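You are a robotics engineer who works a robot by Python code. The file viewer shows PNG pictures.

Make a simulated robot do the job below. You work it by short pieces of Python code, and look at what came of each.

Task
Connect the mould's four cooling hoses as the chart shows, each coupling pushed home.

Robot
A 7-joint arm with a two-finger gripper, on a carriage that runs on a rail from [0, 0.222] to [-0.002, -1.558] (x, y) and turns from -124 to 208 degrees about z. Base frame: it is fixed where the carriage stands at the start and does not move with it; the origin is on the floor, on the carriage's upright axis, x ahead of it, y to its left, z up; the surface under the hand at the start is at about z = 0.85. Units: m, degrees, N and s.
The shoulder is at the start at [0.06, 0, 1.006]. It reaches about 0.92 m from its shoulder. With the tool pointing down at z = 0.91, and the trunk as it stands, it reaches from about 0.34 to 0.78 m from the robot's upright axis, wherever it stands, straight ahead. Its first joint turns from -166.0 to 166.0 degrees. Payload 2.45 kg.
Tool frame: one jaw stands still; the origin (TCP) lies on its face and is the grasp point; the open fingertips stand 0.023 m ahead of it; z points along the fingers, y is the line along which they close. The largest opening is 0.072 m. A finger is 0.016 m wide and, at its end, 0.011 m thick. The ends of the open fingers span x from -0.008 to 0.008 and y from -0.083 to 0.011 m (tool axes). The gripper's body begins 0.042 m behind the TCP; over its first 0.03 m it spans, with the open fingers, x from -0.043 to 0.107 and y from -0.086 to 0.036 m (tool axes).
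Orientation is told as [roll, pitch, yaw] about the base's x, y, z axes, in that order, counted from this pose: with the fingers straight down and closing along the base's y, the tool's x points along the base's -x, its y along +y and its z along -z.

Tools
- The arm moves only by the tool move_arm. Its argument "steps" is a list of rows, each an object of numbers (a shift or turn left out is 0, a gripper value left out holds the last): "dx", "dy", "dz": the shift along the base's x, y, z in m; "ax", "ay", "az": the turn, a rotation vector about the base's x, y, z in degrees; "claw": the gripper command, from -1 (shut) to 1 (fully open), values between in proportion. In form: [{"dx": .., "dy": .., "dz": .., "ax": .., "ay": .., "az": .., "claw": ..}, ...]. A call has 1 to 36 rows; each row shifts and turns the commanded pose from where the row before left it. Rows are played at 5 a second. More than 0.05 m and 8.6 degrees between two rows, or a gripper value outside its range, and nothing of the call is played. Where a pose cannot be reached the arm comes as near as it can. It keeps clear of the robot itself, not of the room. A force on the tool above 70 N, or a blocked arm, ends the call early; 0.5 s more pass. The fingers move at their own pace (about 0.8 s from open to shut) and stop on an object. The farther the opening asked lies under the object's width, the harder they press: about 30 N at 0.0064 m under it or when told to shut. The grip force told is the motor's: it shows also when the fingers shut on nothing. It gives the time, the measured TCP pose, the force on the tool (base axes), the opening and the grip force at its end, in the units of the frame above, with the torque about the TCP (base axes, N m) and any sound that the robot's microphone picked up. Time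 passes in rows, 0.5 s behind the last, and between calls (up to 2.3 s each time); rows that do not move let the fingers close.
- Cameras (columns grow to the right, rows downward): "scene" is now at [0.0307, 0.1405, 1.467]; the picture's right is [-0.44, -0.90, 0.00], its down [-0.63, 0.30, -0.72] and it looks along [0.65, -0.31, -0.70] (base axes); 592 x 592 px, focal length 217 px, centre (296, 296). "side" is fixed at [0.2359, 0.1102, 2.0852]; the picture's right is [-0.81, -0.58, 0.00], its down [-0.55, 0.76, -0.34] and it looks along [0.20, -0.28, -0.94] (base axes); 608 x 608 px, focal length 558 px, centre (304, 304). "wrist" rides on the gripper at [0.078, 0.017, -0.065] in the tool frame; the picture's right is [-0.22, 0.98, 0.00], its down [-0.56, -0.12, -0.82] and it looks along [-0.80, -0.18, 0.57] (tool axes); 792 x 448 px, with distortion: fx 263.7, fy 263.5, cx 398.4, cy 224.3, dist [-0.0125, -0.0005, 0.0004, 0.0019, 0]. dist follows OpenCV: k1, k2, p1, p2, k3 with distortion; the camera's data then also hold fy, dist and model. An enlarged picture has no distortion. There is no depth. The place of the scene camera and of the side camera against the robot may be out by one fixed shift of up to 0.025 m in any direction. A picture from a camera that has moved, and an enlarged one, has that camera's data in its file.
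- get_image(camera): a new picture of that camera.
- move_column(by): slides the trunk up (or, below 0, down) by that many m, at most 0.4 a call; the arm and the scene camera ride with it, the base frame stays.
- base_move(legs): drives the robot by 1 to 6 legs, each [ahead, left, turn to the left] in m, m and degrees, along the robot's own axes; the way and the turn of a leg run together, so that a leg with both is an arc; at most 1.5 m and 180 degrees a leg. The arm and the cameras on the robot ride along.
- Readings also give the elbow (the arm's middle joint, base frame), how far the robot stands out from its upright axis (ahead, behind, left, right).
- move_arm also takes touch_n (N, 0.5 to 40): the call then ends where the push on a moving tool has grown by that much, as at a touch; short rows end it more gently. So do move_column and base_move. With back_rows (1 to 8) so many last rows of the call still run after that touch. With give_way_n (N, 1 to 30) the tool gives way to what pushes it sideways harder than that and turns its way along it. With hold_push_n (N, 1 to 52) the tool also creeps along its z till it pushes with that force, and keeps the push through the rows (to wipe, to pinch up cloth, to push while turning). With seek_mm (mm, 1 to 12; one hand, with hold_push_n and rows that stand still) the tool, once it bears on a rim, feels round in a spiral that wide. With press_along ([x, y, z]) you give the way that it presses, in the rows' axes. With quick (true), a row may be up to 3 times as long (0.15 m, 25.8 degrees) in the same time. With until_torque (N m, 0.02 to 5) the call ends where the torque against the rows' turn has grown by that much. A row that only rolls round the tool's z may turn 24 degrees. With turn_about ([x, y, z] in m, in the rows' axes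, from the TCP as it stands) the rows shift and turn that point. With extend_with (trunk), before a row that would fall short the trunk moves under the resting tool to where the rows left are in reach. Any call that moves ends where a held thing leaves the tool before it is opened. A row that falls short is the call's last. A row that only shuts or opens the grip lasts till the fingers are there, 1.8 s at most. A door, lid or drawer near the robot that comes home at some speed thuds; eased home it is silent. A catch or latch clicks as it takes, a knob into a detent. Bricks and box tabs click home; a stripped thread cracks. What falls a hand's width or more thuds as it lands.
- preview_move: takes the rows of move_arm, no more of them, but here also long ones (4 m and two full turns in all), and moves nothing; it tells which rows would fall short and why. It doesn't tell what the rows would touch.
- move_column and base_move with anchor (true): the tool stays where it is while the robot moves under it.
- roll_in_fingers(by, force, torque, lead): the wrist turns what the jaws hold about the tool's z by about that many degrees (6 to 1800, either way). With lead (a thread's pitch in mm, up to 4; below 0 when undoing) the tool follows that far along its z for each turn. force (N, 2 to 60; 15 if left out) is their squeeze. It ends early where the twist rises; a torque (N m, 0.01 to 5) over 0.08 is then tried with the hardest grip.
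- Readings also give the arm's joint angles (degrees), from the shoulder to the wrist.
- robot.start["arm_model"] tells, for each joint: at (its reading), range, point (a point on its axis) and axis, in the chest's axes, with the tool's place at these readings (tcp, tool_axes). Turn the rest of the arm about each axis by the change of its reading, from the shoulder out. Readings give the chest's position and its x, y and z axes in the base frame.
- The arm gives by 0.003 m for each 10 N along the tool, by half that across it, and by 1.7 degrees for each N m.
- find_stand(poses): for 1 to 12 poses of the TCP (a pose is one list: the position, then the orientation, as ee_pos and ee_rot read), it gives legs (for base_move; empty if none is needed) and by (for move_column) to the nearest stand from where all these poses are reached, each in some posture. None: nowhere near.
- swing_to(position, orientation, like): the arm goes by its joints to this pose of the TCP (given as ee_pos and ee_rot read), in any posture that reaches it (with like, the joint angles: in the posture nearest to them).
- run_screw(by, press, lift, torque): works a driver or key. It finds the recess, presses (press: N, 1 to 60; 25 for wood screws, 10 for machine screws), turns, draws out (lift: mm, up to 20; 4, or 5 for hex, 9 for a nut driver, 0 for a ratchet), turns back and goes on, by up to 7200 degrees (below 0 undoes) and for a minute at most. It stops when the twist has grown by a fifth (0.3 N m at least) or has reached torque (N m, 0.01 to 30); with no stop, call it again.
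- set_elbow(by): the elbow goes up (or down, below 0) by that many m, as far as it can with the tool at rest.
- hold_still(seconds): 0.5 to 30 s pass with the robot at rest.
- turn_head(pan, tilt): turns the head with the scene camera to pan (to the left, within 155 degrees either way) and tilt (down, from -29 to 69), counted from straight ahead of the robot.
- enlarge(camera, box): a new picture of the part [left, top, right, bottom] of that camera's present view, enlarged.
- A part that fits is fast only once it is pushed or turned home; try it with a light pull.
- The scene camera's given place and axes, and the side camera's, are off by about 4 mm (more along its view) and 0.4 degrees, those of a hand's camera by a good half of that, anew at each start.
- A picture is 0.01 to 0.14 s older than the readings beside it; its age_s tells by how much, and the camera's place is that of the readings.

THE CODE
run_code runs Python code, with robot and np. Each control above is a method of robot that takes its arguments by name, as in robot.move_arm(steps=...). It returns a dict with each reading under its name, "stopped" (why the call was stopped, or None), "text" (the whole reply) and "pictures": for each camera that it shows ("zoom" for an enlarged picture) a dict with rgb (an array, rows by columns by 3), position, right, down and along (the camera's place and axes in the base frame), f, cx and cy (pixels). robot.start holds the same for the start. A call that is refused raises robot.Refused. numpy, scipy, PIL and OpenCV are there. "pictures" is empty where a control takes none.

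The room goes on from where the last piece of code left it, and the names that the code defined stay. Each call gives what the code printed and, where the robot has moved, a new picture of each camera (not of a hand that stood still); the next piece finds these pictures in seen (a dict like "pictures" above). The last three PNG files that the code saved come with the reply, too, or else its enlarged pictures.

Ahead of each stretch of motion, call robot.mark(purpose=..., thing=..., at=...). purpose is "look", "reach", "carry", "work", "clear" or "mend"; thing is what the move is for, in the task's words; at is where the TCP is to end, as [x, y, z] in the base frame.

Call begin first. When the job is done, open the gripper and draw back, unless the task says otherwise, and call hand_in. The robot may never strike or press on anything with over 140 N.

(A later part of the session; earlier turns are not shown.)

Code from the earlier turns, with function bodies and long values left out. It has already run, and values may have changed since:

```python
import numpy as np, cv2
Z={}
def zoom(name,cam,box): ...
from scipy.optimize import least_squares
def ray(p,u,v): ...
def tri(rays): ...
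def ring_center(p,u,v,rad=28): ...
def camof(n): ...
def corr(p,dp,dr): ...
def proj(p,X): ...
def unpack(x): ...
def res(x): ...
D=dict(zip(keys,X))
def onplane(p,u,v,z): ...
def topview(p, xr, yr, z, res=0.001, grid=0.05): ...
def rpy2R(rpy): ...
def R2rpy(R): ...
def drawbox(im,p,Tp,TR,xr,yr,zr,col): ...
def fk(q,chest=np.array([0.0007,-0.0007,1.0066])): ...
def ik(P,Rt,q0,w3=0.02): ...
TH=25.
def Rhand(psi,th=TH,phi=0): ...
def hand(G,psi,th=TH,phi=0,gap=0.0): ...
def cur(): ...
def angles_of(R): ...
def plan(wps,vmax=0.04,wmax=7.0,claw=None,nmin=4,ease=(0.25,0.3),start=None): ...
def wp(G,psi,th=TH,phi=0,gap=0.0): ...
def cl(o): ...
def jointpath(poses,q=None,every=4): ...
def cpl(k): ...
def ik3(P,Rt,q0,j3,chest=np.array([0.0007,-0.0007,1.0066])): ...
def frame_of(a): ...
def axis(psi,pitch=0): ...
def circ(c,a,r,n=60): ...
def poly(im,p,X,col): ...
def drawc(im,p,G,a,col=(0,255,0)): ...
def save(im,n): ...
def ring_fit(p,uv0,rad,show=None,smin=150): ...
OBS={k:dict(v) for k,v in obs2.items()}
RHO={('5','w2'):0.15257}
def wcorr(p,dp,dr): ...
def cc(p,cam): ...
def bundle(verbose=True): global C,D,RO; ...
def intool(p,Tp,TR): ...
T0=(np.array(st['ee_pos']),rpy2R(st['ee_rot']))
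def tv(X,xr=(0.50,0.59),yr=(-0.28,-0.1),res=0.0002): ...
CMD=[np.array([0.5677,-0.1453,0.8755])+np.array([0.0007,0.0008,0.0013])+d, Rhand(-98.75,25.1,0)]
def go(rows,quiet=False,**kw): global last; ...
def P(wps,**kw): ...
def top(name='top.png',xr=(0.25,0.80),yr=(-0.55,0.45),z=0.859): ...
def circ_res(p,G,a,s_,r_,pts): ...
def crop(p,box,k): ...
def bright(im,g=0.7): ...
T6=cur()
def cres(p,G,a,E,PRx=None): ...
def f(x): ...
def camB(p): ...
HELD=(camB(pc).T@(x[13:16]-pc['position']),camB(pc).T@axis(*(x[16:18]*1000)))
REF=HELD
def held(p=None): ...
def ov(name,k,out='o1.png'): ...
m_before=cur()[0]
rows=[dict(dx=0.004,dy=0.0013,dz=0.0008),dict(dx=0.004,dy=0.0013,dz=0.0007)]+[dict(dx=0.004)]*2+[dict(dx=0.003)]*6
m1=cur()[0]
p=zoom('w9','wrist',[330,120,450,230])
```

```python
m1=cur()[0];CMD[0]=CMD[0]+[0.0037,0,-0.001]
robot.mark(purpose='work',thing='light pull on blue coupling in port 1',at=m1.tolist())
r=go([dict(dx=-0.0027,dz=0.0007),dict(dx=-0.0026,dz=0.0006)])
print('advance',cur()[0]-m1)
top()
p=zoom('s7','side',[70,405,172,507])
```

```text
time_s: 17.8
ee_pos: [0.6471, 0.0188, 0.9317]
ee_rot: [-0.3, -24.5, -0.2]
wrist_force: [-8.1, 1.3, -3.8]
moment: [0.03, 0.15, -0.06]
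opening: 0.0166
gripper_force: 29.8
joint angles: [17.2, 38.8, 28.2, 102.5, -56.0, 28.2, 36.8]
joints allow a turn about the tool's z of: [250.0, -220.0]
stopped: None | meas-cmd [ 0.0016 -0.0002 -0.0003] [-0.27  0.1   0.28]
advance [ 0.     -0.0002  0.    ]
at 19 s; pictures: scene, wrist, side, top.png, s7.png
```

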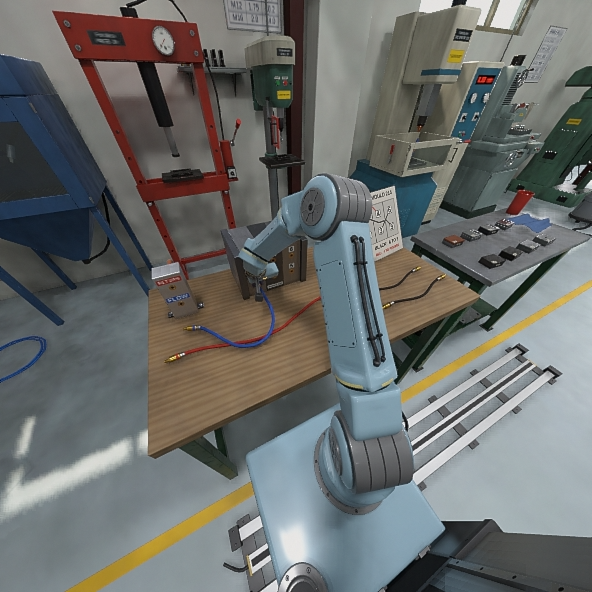

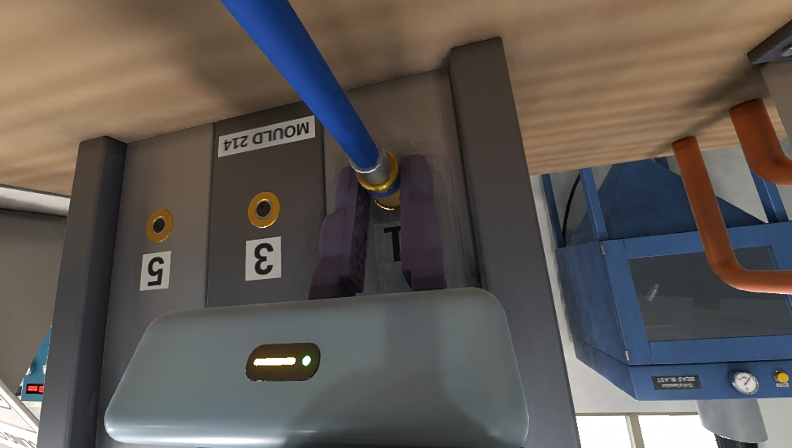

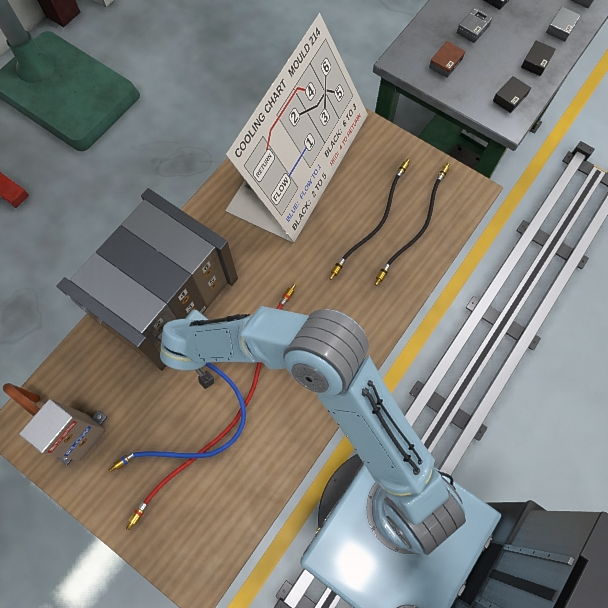

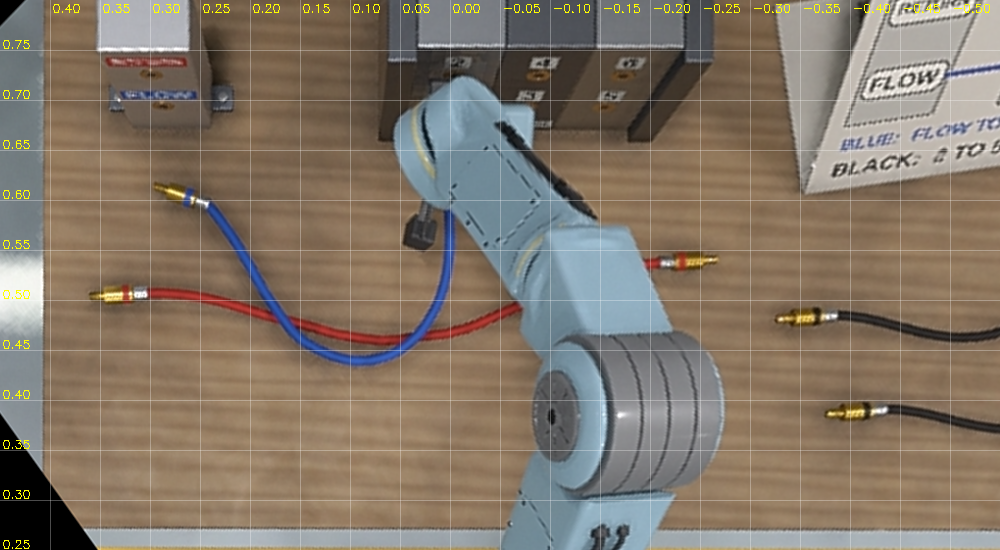

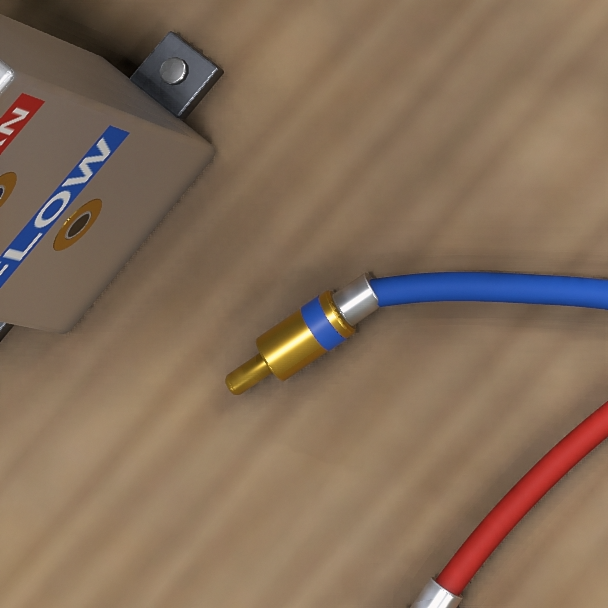

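```python
r=go([dict(dx=-0.0025,dz=-0.0003),dict(dx=-0.0025,dz=-0.0003)])
print('advance',cur()[0]-m1)
```

```text
time_s: 20.0
ee_pos: [0.647, 0.0186, 0.9314]
ee_rot: [-0.1, -24.9, 0.0]
wrist_force: [3.2, 1.6, -1.8]
moment: [0.03, -0.02, 0.04]
opening: 0.0166
gripper_force: 30.3
joint angles: [17.2, 38.5, 27.8, 102.9, -56.2, 27.2, 37.4]
joints allow a turn about the tool's z of: [250.0, -220.0]
stopped: None | meas-cmd [ 0.0065 -0.0004 -0.    ] [-0.09 -0.3   0.56]
advance [-0.0001 -0.0004 -0.0003]
at 20 s; pictures: scene, wrist, side
```

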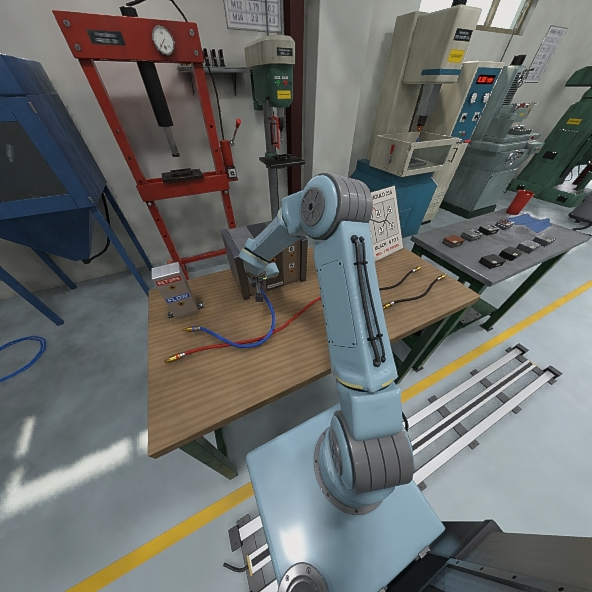

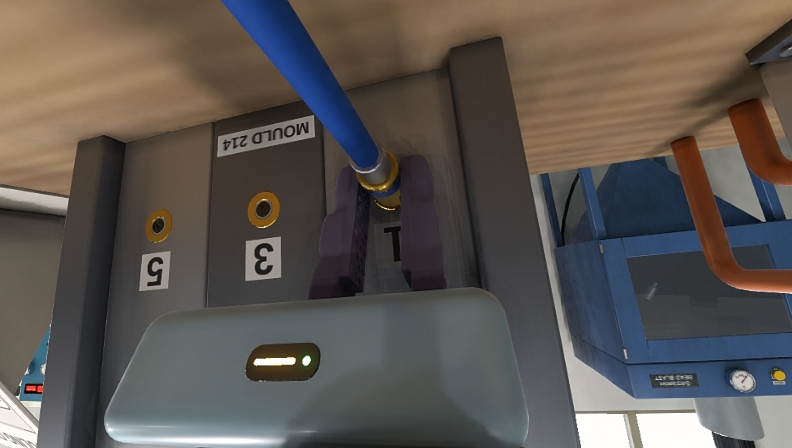

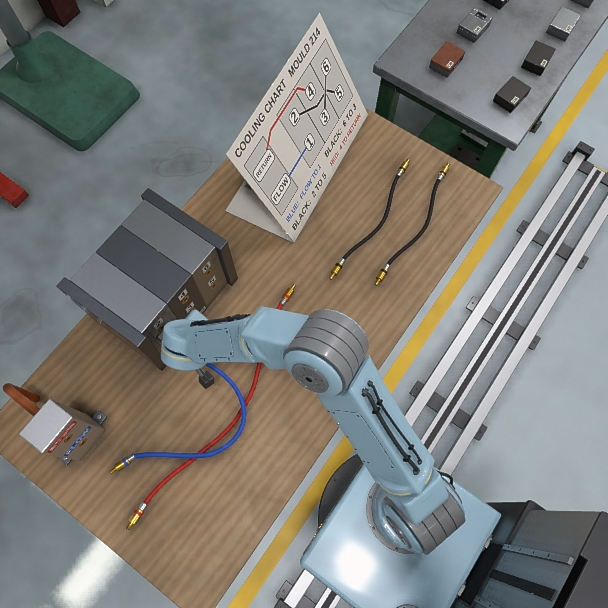

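```python
CMD[0]=cur()[0]-[0.0014,0.0005,-0.0003];CMD[1]=Rhand(0,25,0)
def boxpts(xr,yr,zr,h=0.006):
    g=[np.linspace(a,b,max(2,int(abs(b-a)/h)+1)) for a,b in(xr,yr,zr)]
    X=np.stack(np.meshgrid(*g,indexing='ij'),-1);m=np.zeros(X.shape[:3],bool);m[[0,-1]]=1;m[:,[0,-1]]=1;m[:,:,[0,-1]]=1
    return X[m]
def handpts(o=0.028):
    return {'body':boxpts((-.022,.022),(-.086,.036),(-.042,-.085)),'box':boxpts((-.044,-.02),(-.03,.03),(-.055,-.095)),
     'cam':boxpts((.075,.108),(.002,.036),(-.052,-.09)),'ffix':np.r_[boxpts((-.008,.008),(0,.012),(.023,0),0.004),boxpts((-.008,.008),(0,.016),(0,-.042),0.004)],
     'fmov':np.r_[boxpts((-.008,.008),(-o,-o-.012),(.023,0),0.004),boxpts((-.008,.008),(-o,-o-.017),(0,-.042),0.004)],'flange':boxpts((-.036,.036),(-.036,.036),(-.085,-.13)),
     'wrist':boxpts((-.06,.06),(-.06,.06),(-.13,-.23),0.012)}
OB={'mould':([0.6705,-0.203,0.85],[0.86,0.07,1.05]),'epl':([0.6595,0.047,0.85],[0.87,0.07,1.05]),'epr':([0.659,-0.203,0.85],[0.87,-0.179,1.05]),'man':([0.672,0.239,0.85],[0.74,0.32,1.04]),'chart':([0.60,-0.8,0.85],[0.82,-0.325,1.1])}
def clear(poses,o=0.028,lines={},skip=(),thr=0.02):
    best={}
    H=handpts(o)
    for i,(p,R) in enumerate(poses):
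        for hn,X in H.items():
            W=p+X@R.T
            ds={on:np.linalg.norm(np.maximum(np.maximum(np.array(a)-W,W-np.array(b)),0),axis=1).min() for on,(a,b) in OB.items()}
            ds['table']=W[:,2].min()-0.851
            for ln,(L,r_) in lines.items(): ds[ln]=np.linalg.norm(W[:,None]-np.asarray(L)[None],axis=2).min()-r_
            for on,dv in ds.items():
                if dv<best.get((hn,on),(9,))[0]: best[(hn,on)]=(round(float(dv),4),i)
    print({k:v for k,v in best.items() if v[0]<thr})
ZT=0.860
def side_cpl(name,tip,fer):
    p=cc(Z[name],'side');t=onplane(p,*tip,ZT);f_=onplane(p,*fer,ZT);a=(t-f_);L=np.linalg.norm(a);a/=L
    return (t-0.033*a+f_+0.0248*a)/2,np.degrees(np.arctan2(a[1],a[0])),L
print({k:D[k] for k in D if k[-3:] in('tip','fer')},D['e1'],D['m_b1'])
p=zoom('s7','side',[70,405,172,507])
```

```text
{'bA1tip': array([ 0.4793, -0.3256,  0.8613]), 'bA1fer': array([ 0.4831, -0.3844,  0.8616]), 'bA2tip': array([ 0.5046, -0.7129,  0.8612]), 'bA2fer': array([ 0.5009, -0.6562,  0.8611]), 'bB1tip': array([ 0.3848, -0.3747,  0.8612]), 'bB1fer': array([ 0.3889, -0.4344,  0.862 ]), 'bB2tip': array([ 0.4161, -0.7621,  0.8611]), 'bB2fer': array([ 0.4107, -0.7045,  0.8614]), 'r1tip': array([ 0.5397, -0.2663,  0.8609]), 'r1fer': array([ 0.5361, -0.2082,  0.8612]), 'u1tip': array([ 0.5489, -0.1833,  0.8602]), 'u1fer': array([ 0.5579, -0.1245,  0.8615]), 'u2tip': array([0.6366, 0.3787, 0.8613]), 'u2fer': array([0.6275, 0.3215, 0.8612])} [ 0.6589 -0.2023  0.8522] [ 0.6705 -0.0283  0.8543]
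at 20 s; pictures: s7.png
```

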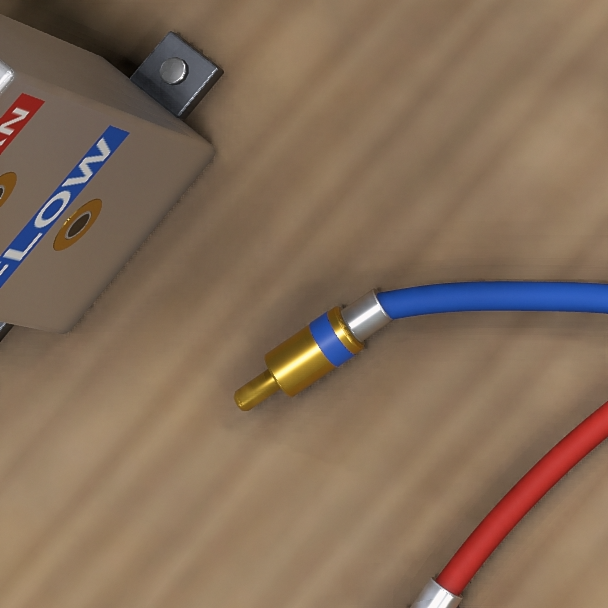

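```python
G,psi,L=side_cpl('s7',(239,403),(383,305));print(G,psi,L)
G[2]=0.859
p0=CMD[0].copy()
def release_wps(p0,psi0=0,phi=0,up=0.06):
    R=Rhand(psi0,TH,phi)
    return [(p0+0.003*R[:,1]-0.012*R[:,2],psi0,TH,phi),(p0+0.004*R[:,1]-up*R[:,2],psi0,TH,phi)]
wps=release_wps(p0)+[wp((0.585,0.15,0.985),35),wp(G+[-0.003,0,0.05],psi,gap=0.006)]
rows,poses=P(wps,vmax=0.035,wmax=7,claw=cl(0.03),ease=(0.3,0.3))
print(len(rows));jointpath(poses);clear(poses,0.03)
clear([hand(G,psi,gap=0.006),hand(G,psi)],0.03)
```

```text
[0.594  0.2683 0.86  ] 70.84092432596161 0.057325797078549075
16
0 [0.643 0.02  0.936] [ 17.  38.  28. 104. -55.  27.  37.] 0.0
4 [0.596 0.056 0.996] [ 22.  29.  37. 110. -48.  30.  24.] 0.0
8 [0.574 0.154 1.001] [ 21.  32.  48. 109. -44.  32.   2.] 0.0
12 [0.575 0.238 0.955] [ 15.  44.  52. 103. -46.  35. -19.] 0.0
15 [0.576 0.266 0.925] [ 11.  49.  51. 100. -46.  36. -28.] 0.0
{('body', 'epl'): (0.0139, 0), ('body', 'man'): (0.0143, 15), ('box', 'mould'): (0.0105, 0), ('box', 'epl'): (0.0, 0), ('ffix', 'mould'): (0.0101, 0), ('ffix', 'epl'): (0.0143, 0), ('fmov', 'mould'): (0.0101, 0), ('flange', 'epl'): (0.0194, 0)}
{('body', 'man'): (0.0058, 1), ('ffix', 'table'): (0.0001, 1), ('fmov', 'table'): (0.0001, 1)}
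at 20 s; pictures: none, as the robot has not moved
```

```python
a=intool(cc(Z['s_grip'],'side'),*T0);b=intool(cc(Z['s6'],'side'),*T6);c_=intool(cc(Z['c6'],'scene'),*T6)
print(tri([ray(a,163,246),ray(b,279,259)]),tri([ray(a,163,246),ray(b,297,262)]),tri([ray(a,95,355),ray(b,200,231)]))
ims=[]
for n,T,cam in(('s_grip',T0,'side'),('s6',T6,'side'),('c6',T6,'scene')):
    p=cc(Z[n],cam);im=bright(p['rgb'])
    drawbox(im,p,*T,(-.043,-.02),(-.024,.024),(-.06,-.08),(255,0,0));drawbox(im,p,*T,(-.022,.022),(-.086,.036),(-.042,-.08),(0,255,0));drawbox(im,p,*T,(.078,.108),(.005,.035),(-.055,-.085),(255,255,0))
    ims.append(im[:590,:590])
save(np.hstack(ims),'o1.png')
```

```text
(array([-0.0429, -0.0146, -0.0819]), [np.float64(0.0015049462401363375), np.float64(0.0015049462401363455)]) (array([-0.0434, -0.0193, -0.0749]), [np.float64(0.0015153248795543423), np.float64(0.0015153248795543332)]) (array([-0.0419,  0.0181, -0.0577]), [np.float64(0.0010514645736225622), np.float64(0.00105146457362257)])
at 20 s; pictures: o1.png
```

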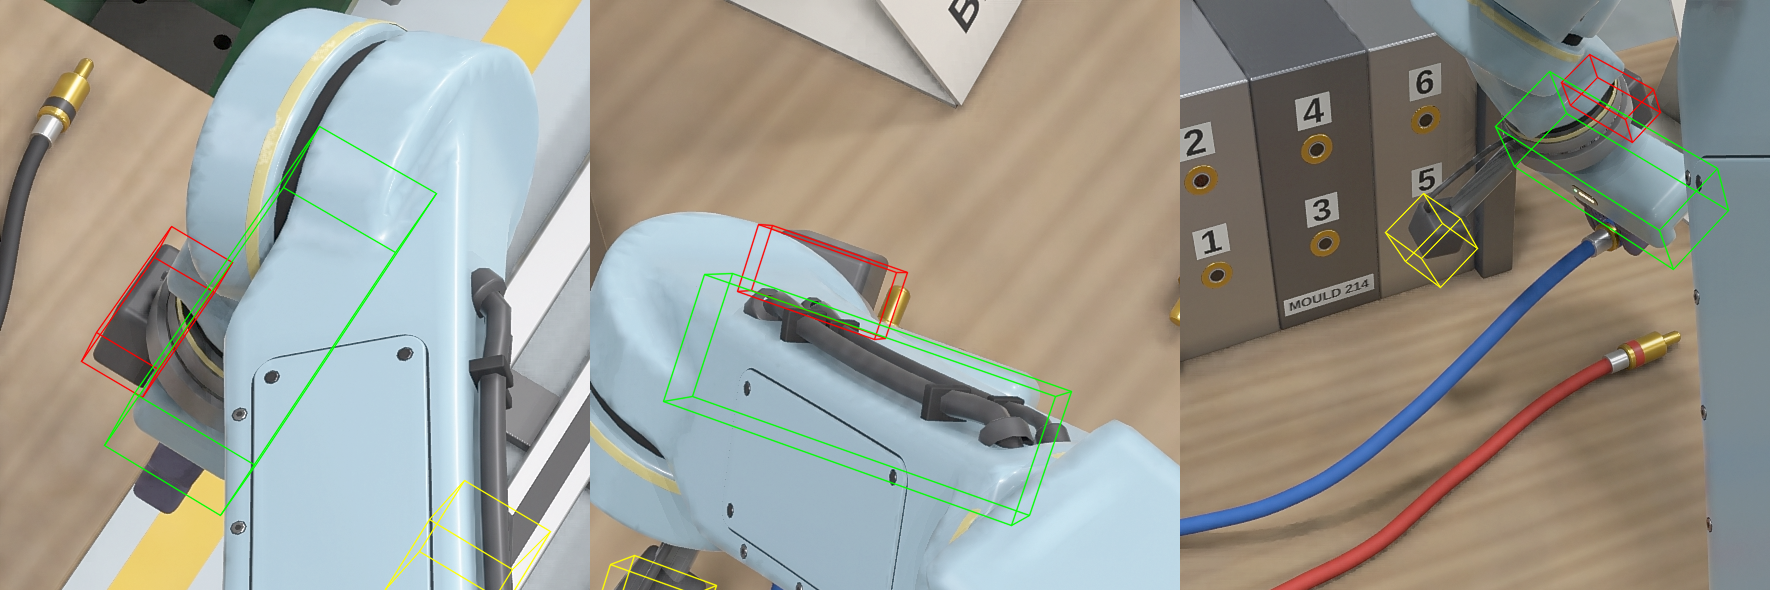

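```python
def handpts(o=0.028):
    return {'body':boxpts((-.019,.019),(-.081,.030),(-.042,-.082)),'box':boxpts((-.0435,-.018),(-.021,.021),(-.056,-.082)),
     'cam':boxpts((.076,.107),(.004,.034),(-.054,-.087)),'ffix':np.r_[boxpts((-.008,.008),(0,.012),(.023,0),0.004),boxpts((-.008,.008),(0,.016),(0,-.042),0.004)],
     'fmov':np.r_[boxpts((-.008,.008),(-o,-o-.012),(.023,0),0.004),boxpts((-.008,.008),(-o,-o-.017),(0,-.042),0.004)],
     'flange':np.concatenate([circ([0,0,z],[0,1e-6,1],0.037,30) for z in np.arange(-.075,-.135,-.01)]),
     'wrist':np.concatenate([circ([0,0,z],[0,1e-6,1],0.065,30) for z in np.arange(-.135,-.23,-.015)])}
clear(poses,0.03);clear([hand(G,psi,gap=0.006),hand(G,psi)],0.03)
robot.mark(purpose='clear',thing='blue coupling in port 1',at=wps[1][0].tolist())
r=go([dict(claw=cl(0.03))],quiet=True)
robot.mark(purpose='reach',thing='other blue hose coupling',at=hand(G,psi)[0].tolist())
r=go(rows)
p=zoom('s7','side',[70,405,172,507])
p=zoom('w10','wrist',[290,10,450,170]);im=bright(p['rgb']);drawc(im,cc(p,'wrist'),G,axis(psi));save(im,'o1.png')
```

```text
{('body', 'epl'): (0.0166, 0), ('body', 'man'): (0.0199, 15), ('box', 'mould'): (0.0114, 0), ('box', 'epl'): (0.0063, 0), ('ffix', 'mould'): (0.0101, 0), ('ffix', 'epl'): (0.0143, 0), ('fmov', 'mould'): (0.0101, 0)}
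{('body', 'man'): (0.0115, 1), ('ffix', 'table'): (0.0001, 1), ('fmov', 'table'): (0.0001, 1)}
time_s: 20.6
ee_pos: [0.6451, 0.021, 0.932]
ee_rot: [0.0, -25.2, -0.1]
wrist_force: [0.2, 2.3, -0.5]
mean force: [1.66, 1.94, -0.83]
moment: [0.02, 0.0, 0.06]
opening: 0.0305
gripper_force: 0.1
joint angles: [17.1, 38.3, 27.6, 103.3, -56.3, 26.6, 38.0]
joints allow a turn about the tool's z of: [250.0, -220.0]
stopped: None | meas-cmd [-0.0005  0.0029  0.0003] [-0.  -0.2 -0.1]
time_s: 24.3
ee_pos: [0.5751, 0.2664, 0.9271]
ee_rot: [0.0, -25.3, 70.4]
wrist_force: [-0.3, -0.4, 0.1]
moment: [-0.01, 0.01, 0.0]
opening: 0.0305
gripper_force: 0.0
joint angles: [14.2, 52.1, 57.5, 99.9, -55.6, 38.8, -21.5]
joints allow a turn about the tool's z of: [300.0, -160.0]
stopped: None | meas-cmd [-0.0007  0.0008  0.0018] [ 0.28 -0.1  -0.44]
at 25 s; pictures: scene, wrist, side, s7.png, w10.png, o1.png
```

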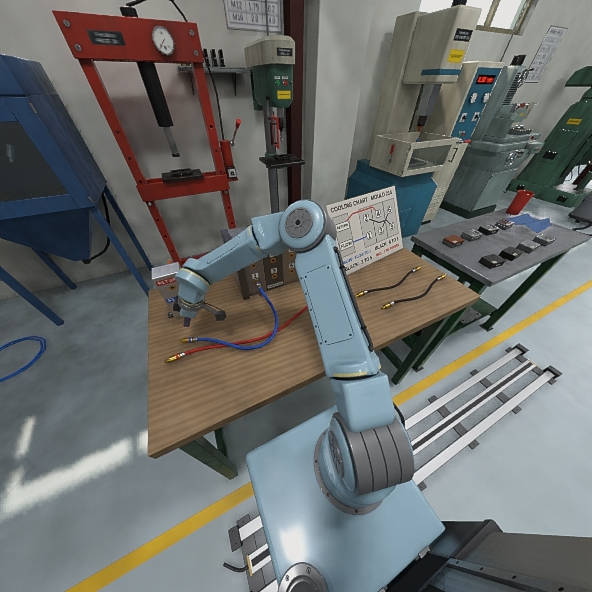

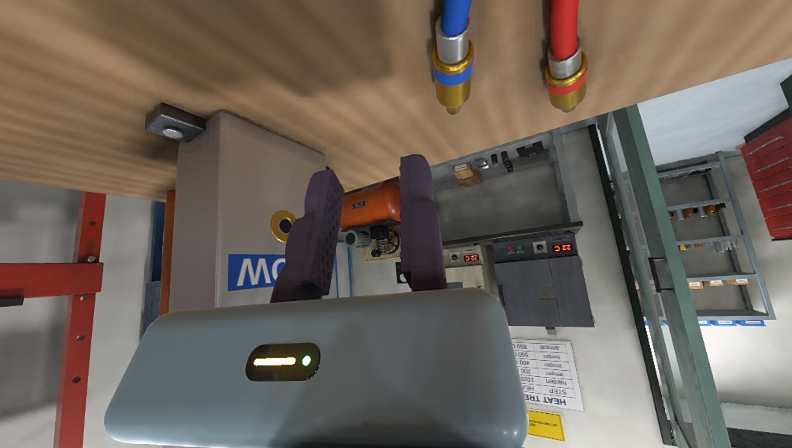

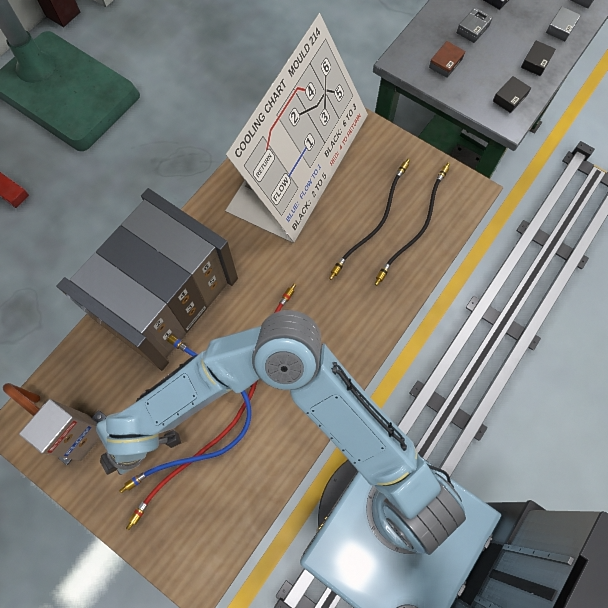

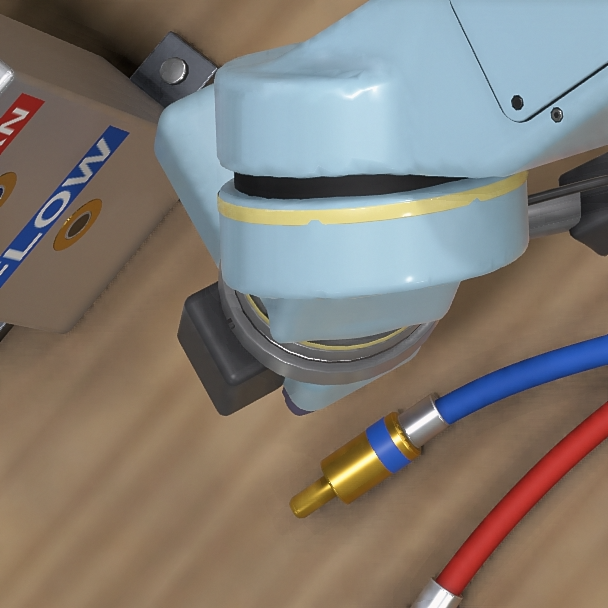

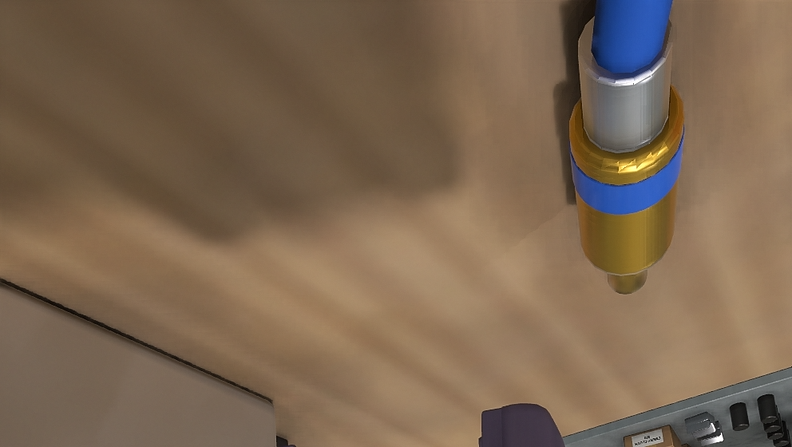

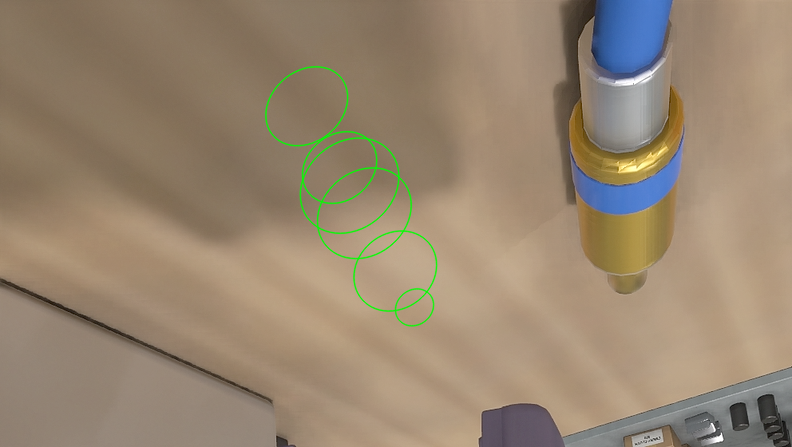

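```python
print(side_cpl('s7',(296,511),(441,409)))
r=robot.get_image(camera='wrist');print(r['text'])
p=zoom('s8','side',[70,425,172,527])
p=zoom('w11','wrist',[370,0,530,150])
```

```text
(array([0.554 , 0.2833, 0.86  ]), np.float64(71.38821268346206), np.float64(0.05766267090060057))
taken
at 25 s; pictures: s8.png, w11.png
```

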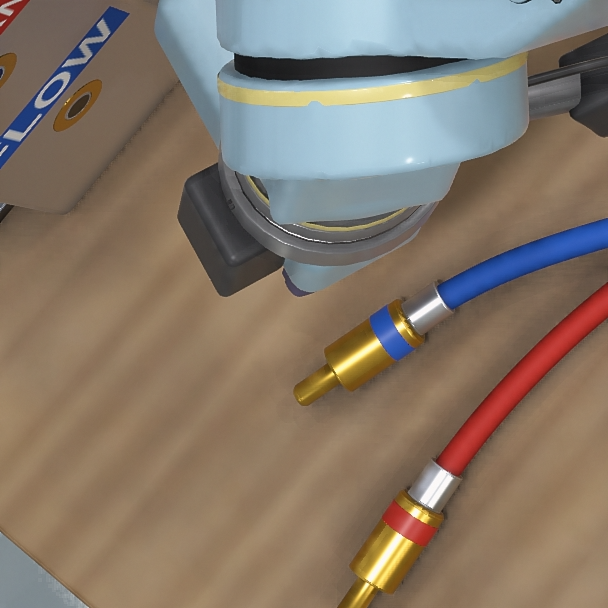

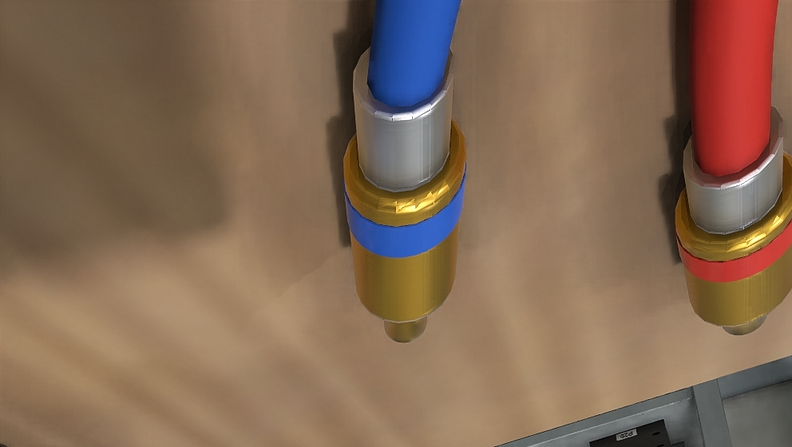

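```python
def band(p,col='blue'):
    hsv=cv2.cvtColor(p['rgb'],cv2.COLOR_RGB2HSV)
    m=((hsv[...,0]>100)&(hsv[...,0]<125)&(hsv[...,1]>120)&(hsv[...,2]>80)).astype(np.uint8)
    gold=((hsv[...,0]>15)&(hsv[...,0]<32)&(hsv[...,1]>160)&(hsv[...,2]>90)).astype(np.uint8)
    n,lab,stt,cen=cv2.connectedComponentsWithStats(m)
    c=[i for i in range(1,n) if 400<stt[i,4]<2200 and (cv2.dilate((lab==i).astype(np.uint8),np.ones((9,9)))*gold).sum()>80]
    return [onplane(cc(p,'side'),*cen[i],0.867) for i in c]
b8=band(Z['s8']);G8,ps8,_=side_cpl('s8',(300,400),(445,294));print(b8,G8,ps8)
p=zoom('s9','side',[70,425,172,527]);b9=band(p);print(b9)
if len(b9)==1 and len(b8)==1:
    G=G8+b9[0]-b8[0];G[2]=0.859;psi=ps8;a=axis(psi);left=np.array([-a[1],a[0],0])
    room=((G+0.009*left)[0]-0.511)/abs(left[0])
    gap=min(0.013,room-0.0135);print('G',G,'moved',np.linalg.norm(b9[0]-b8[0]),'room',room,'gap',gap)
    if gap>0.005 or (gap>0.002 and np.linalg.norm(b9[0]-b8[0])<0.002):
        tgt=wp(G,psi,gap=gap+0.0015)
        rows,poses=P([wp(G+[0,0,0.028],psi,gap=gap+0.0015),tgt],vmax=0.03,claw=cl(0.04),nmin=5,ease=(0.15,0.45))
        robot.mark(purpose='reach',thing='other blue hose coupling',at=tgt[0].tolist())
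        r=go(rows)
        p=zoom('w12','wrist',[300,100,500,260])
```

```text
[array([0.5492, 0.2806, 0.867 ])] [0.5516 0.284  0.86  ] 72.49501469529504
[array([0.5492, 0.2806, 0.867 ])]
G [0.5516 0.284  0.859 ] moved 8.349796014483201e-06 room 0.03355213198487581 gap 0.013
time_s: 26.3
ee_pos: [0.5276, 0.2831, 0.8765]
ee_rot: [0.1, -25.3, 72.1]
wrist_force: [-0.7, 0.1, 0.1]
moment: [0.01, 0.01, 0.0]
opening: 0.0397
gripper_force: 0.1
joint angles: [9.1, 51.6, 50.9, 108.7, -60.8, 26.4, -7.6]
joints allow a turn about the tool's z of: [300.0, -170.0]
stopped: None | meas-cmd [-0.0007 -0.0003  0.0012] [ 0.31 -0.   -0.35]
at 26 s; pictures: scene, wrist, side, s9.png, w12.png
```

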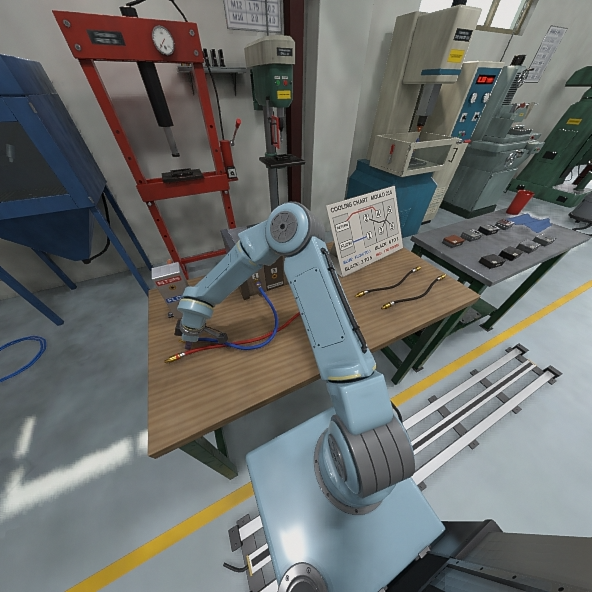

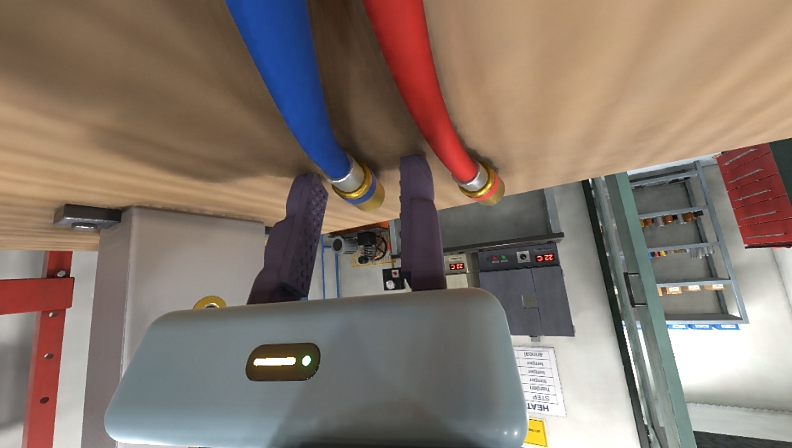

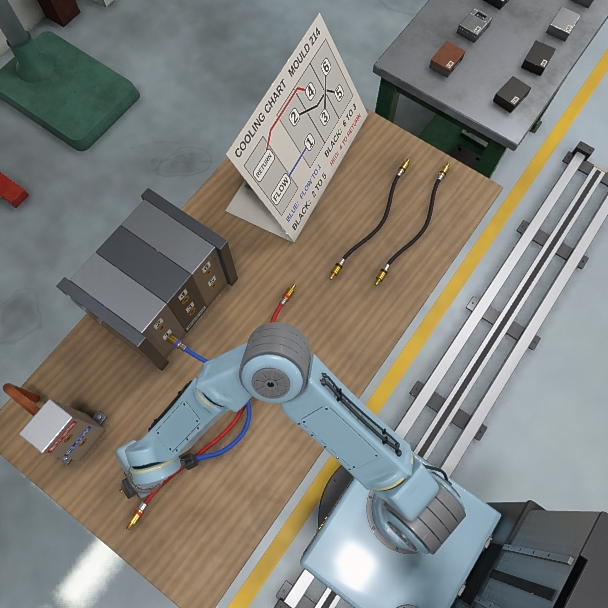

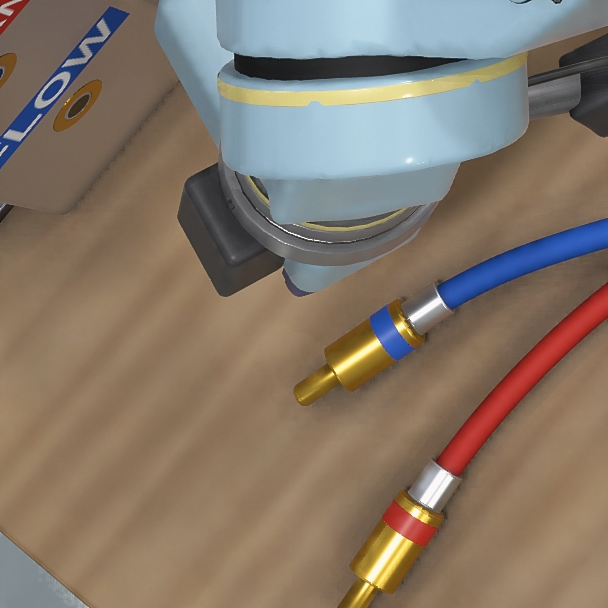

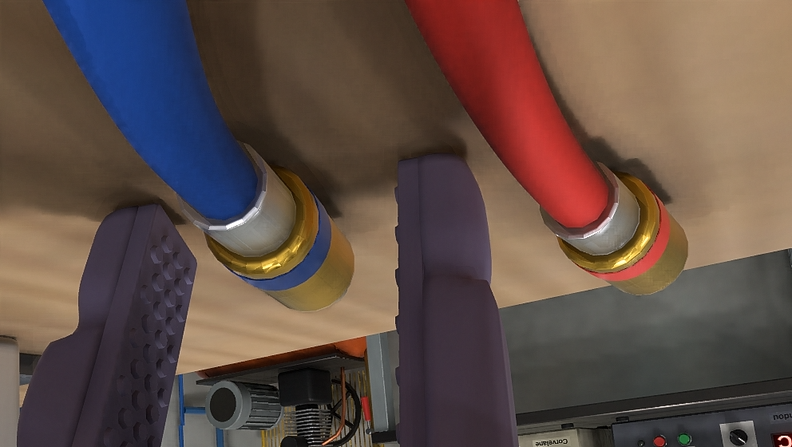

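```python
from scipy.ndimage import map_coordinates, gaussian_filter
def ang(a): return np.degrees(np.arctan2(a[1],a[0])),np.degrees(np.arcsin(a[2]))
def fitc(name,E,G0,psi0,pitch0=0,out='o1.png'):
    pc=cc(Z[name],'wrist')
    s=least_squares(lambda x:cres(pc,x[:3],axis(*(x[3:]*1000)),E)/1.5,np.r_[G0,psi0/1000,pitch0/1000],x_scale=0.001,loss='soft_l1')
    Gf,af=s.x[:3],axis(*(s.x[3:]*1000));im=bright(pc['rgb']);drawc(im,pc,Gf,af);save(im,out)
    B=camB(pc);h=(B.T@(Gf-pc['position']),B.T@af)
    Rc=cur()[1];dG=Rc.T@B@(h[0]-REF[0])
    print('G',Gf,'ang',s.x[3:]*1000,'rms',np.sqrt(np.mean(s.fun**2))*1.5,'| vs reference grip: world',B@(h[0]-REF[0]),'tool',dG,'ang',np.array(ang(af))-ang(B@REF[1]))
    return h,B@(h[0]-REF[0])
E={'fer':[(184,212),(200,226),(220,229),(243,220),(260,202),(267,180),(260,160),(245,143)],
'b0':[(245,277),(265,279),(290,271),(308,252),(318,225),(316,200)],
'b1':[(255,288),(275,292),(300,285),(320,265),(332,235)],'sh':[(290,308),(310,311),(332,303),(348,286),(354,265)]}
h,dW=fitc('w12',E,G,psi)
```

```text
G [0.551  0.2857 0.8618] ang [71.005   0.4676] rms 1.0730656856457716 | vs reference grip: world [ 0.0134 -0.0011  0.0001] tool [-0.0028 -0.0131  0.0012] ang [-1.173   0.2352]
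at 26 s; pictures: o1.png
```

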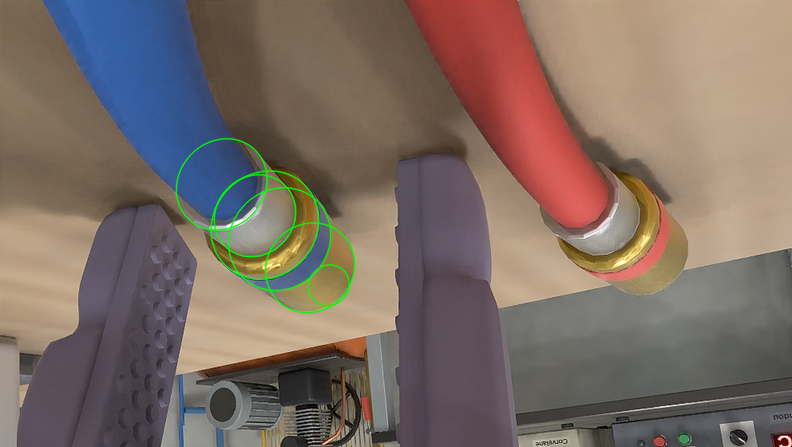

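```python
a=axis(psi);left=np.array([-a[1],a[0],0]);d=-0.0115*left+0.002*a
r=go([dict(dx=d[0]*0.5,dy=d[1]*0.5,az=-0.5,claw=cl(0.028)),dict(dx=d[0]*0.5,dy=d[1]*0.5,az=-0.5,claw=-1),dict(claw=-1)])
def ovh(name,out='o1.png',h=None):
    h=h or HELD
    pc=cc(Z[name],'wrist');im=bright(pc['rgb']);drawc(im,pc,pc['position']+camB(pc)@h[0],camB(pc)@h[1]);save(im,out)
p=zoom('w13','wrist',[330,120,450,230]);ovh('w13')
```

```text
time_s: 27.0
ee_pos: [0.5398, 0.2836, 0.8761]
ee_rot: [0.1, -25.2, 71.3]
wrist_force: [-1.1, 0.8, -0.2]
moment: [-0.03, -0.01, -0.02]
opening: 0.0164
gripper_force: 30.1
joint angles: [9.3, 52.5, 51.1, 106.7, -60.3, 27.8, -9.1]
joints allow a turn about the tool's z of: [300.0, -170.0]
stopped: None | meas-cmd [-0.0001  0.0018  0.0008] [ 0.22  0.02 -0.15]
at 27 s; pictures: scene, wrist, side, w13.png, o1.png
```

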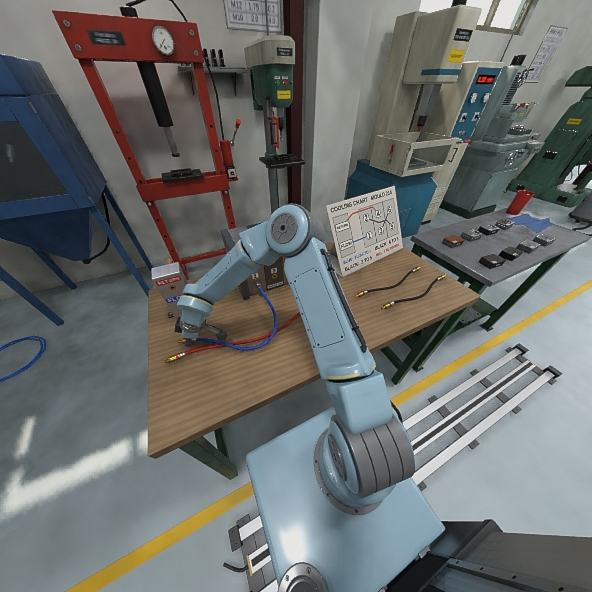

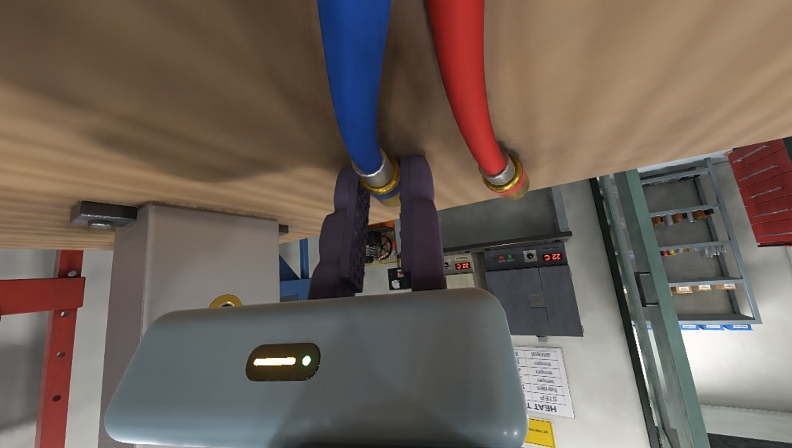

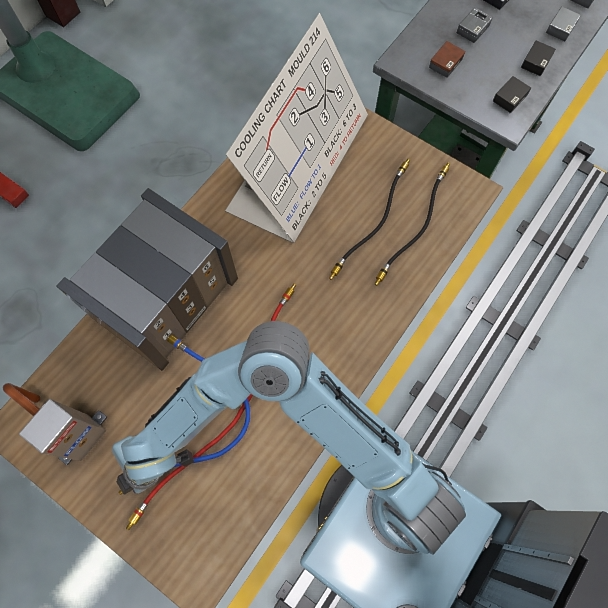

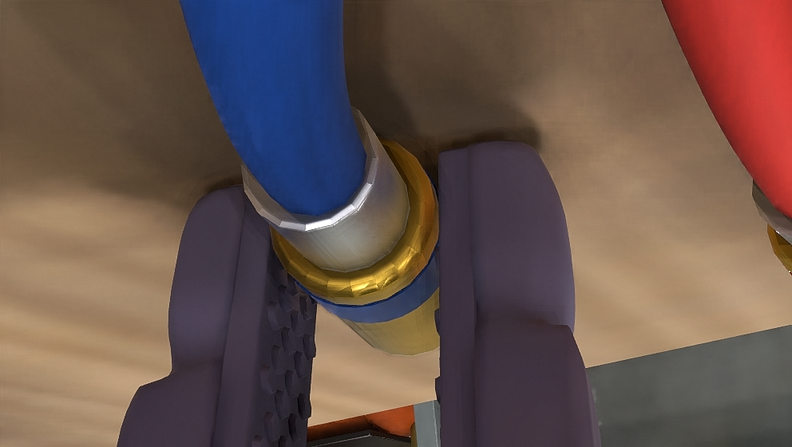

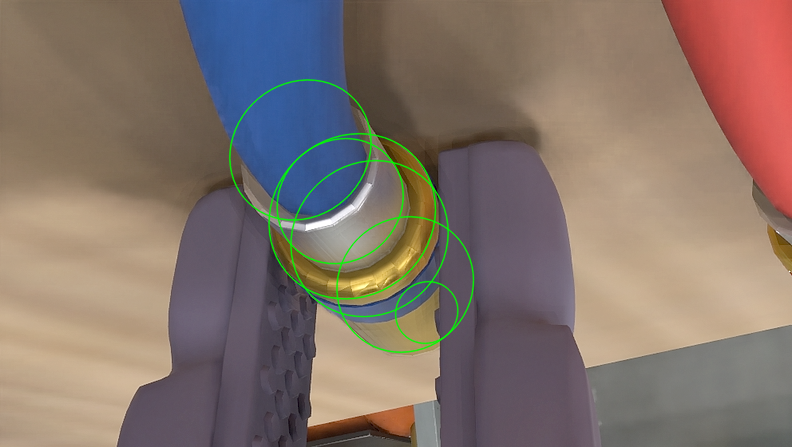

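```python
tgt=wp((0.607,0.2885,0.909),-0.3)
rows,poses=P([wp((0.553,0.289,0.882),62),wp((0.578,0.291,0.903),22),tgt],vmax=0.03,wmax=6.5,ease=(0.25,0.35))
print(len(rows));jointpath(poses);clear(poses,0.017)
robot.mark(purpose='carry',thing='blue hose coupling to FLOW',at=hand((0.652,0.2795,0.916),0)[0].tolist())
r=go(rows)
p=zoom('w14','wrist',[310,120,470,250]);ov('w14','F')
```

```text
15
0 [0.54  0.282 0.879] [  9.  52.  50. 107. -59.  28.  -8.] 0.0
4 [0.549 0.29  0.908] [ -2.  42.  37. 107. -54.  22.  16.] 0.0
8 [0.566 0.295 0.918] [-18.  38.  19. 104. -51.  23.  40.] 0.0
12 [0.594 0.296 0.925] [-27.  40.   8.  96. -48.  32.  54.] 0.0
14 [0.599 0.296 0.925] [-28.  41.   7.  94. -47.  34.  56.] 0.0
{('ffix', 'table'): (0.0037, 0), ('fmov', 'table'): (0.0037, 0)}
time_s: 30.4
ee_pos: [0.5997, 0.2968, 0.925]
ee_rot: [0.1, -25.1, -0.6]
wrist_force: [-0.2, 0.4, -1.1]
moment: [0.02, -0.01, 0.01]
opening: 0.0164
gripper_force: 30.2
joint angles: [-23.4, 41.1, 14.2, 94.6, -56.3, 36.8, 61.3]
joints allow a turn about the tool's z of: [210.0, -240.0]
stopped: None | meas-cmd [ 0.0003  0.0008 -0.0003] [ 0.09 -0.1  -0.26]
G [0.6049 0.2882 0.9108] heading -0.64 pitch 0.07 port-tip [ 0.0339 -0.0083  0.0051]
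at 30 s; pictures: scene, wrist, side, w14.png, o1.png
```

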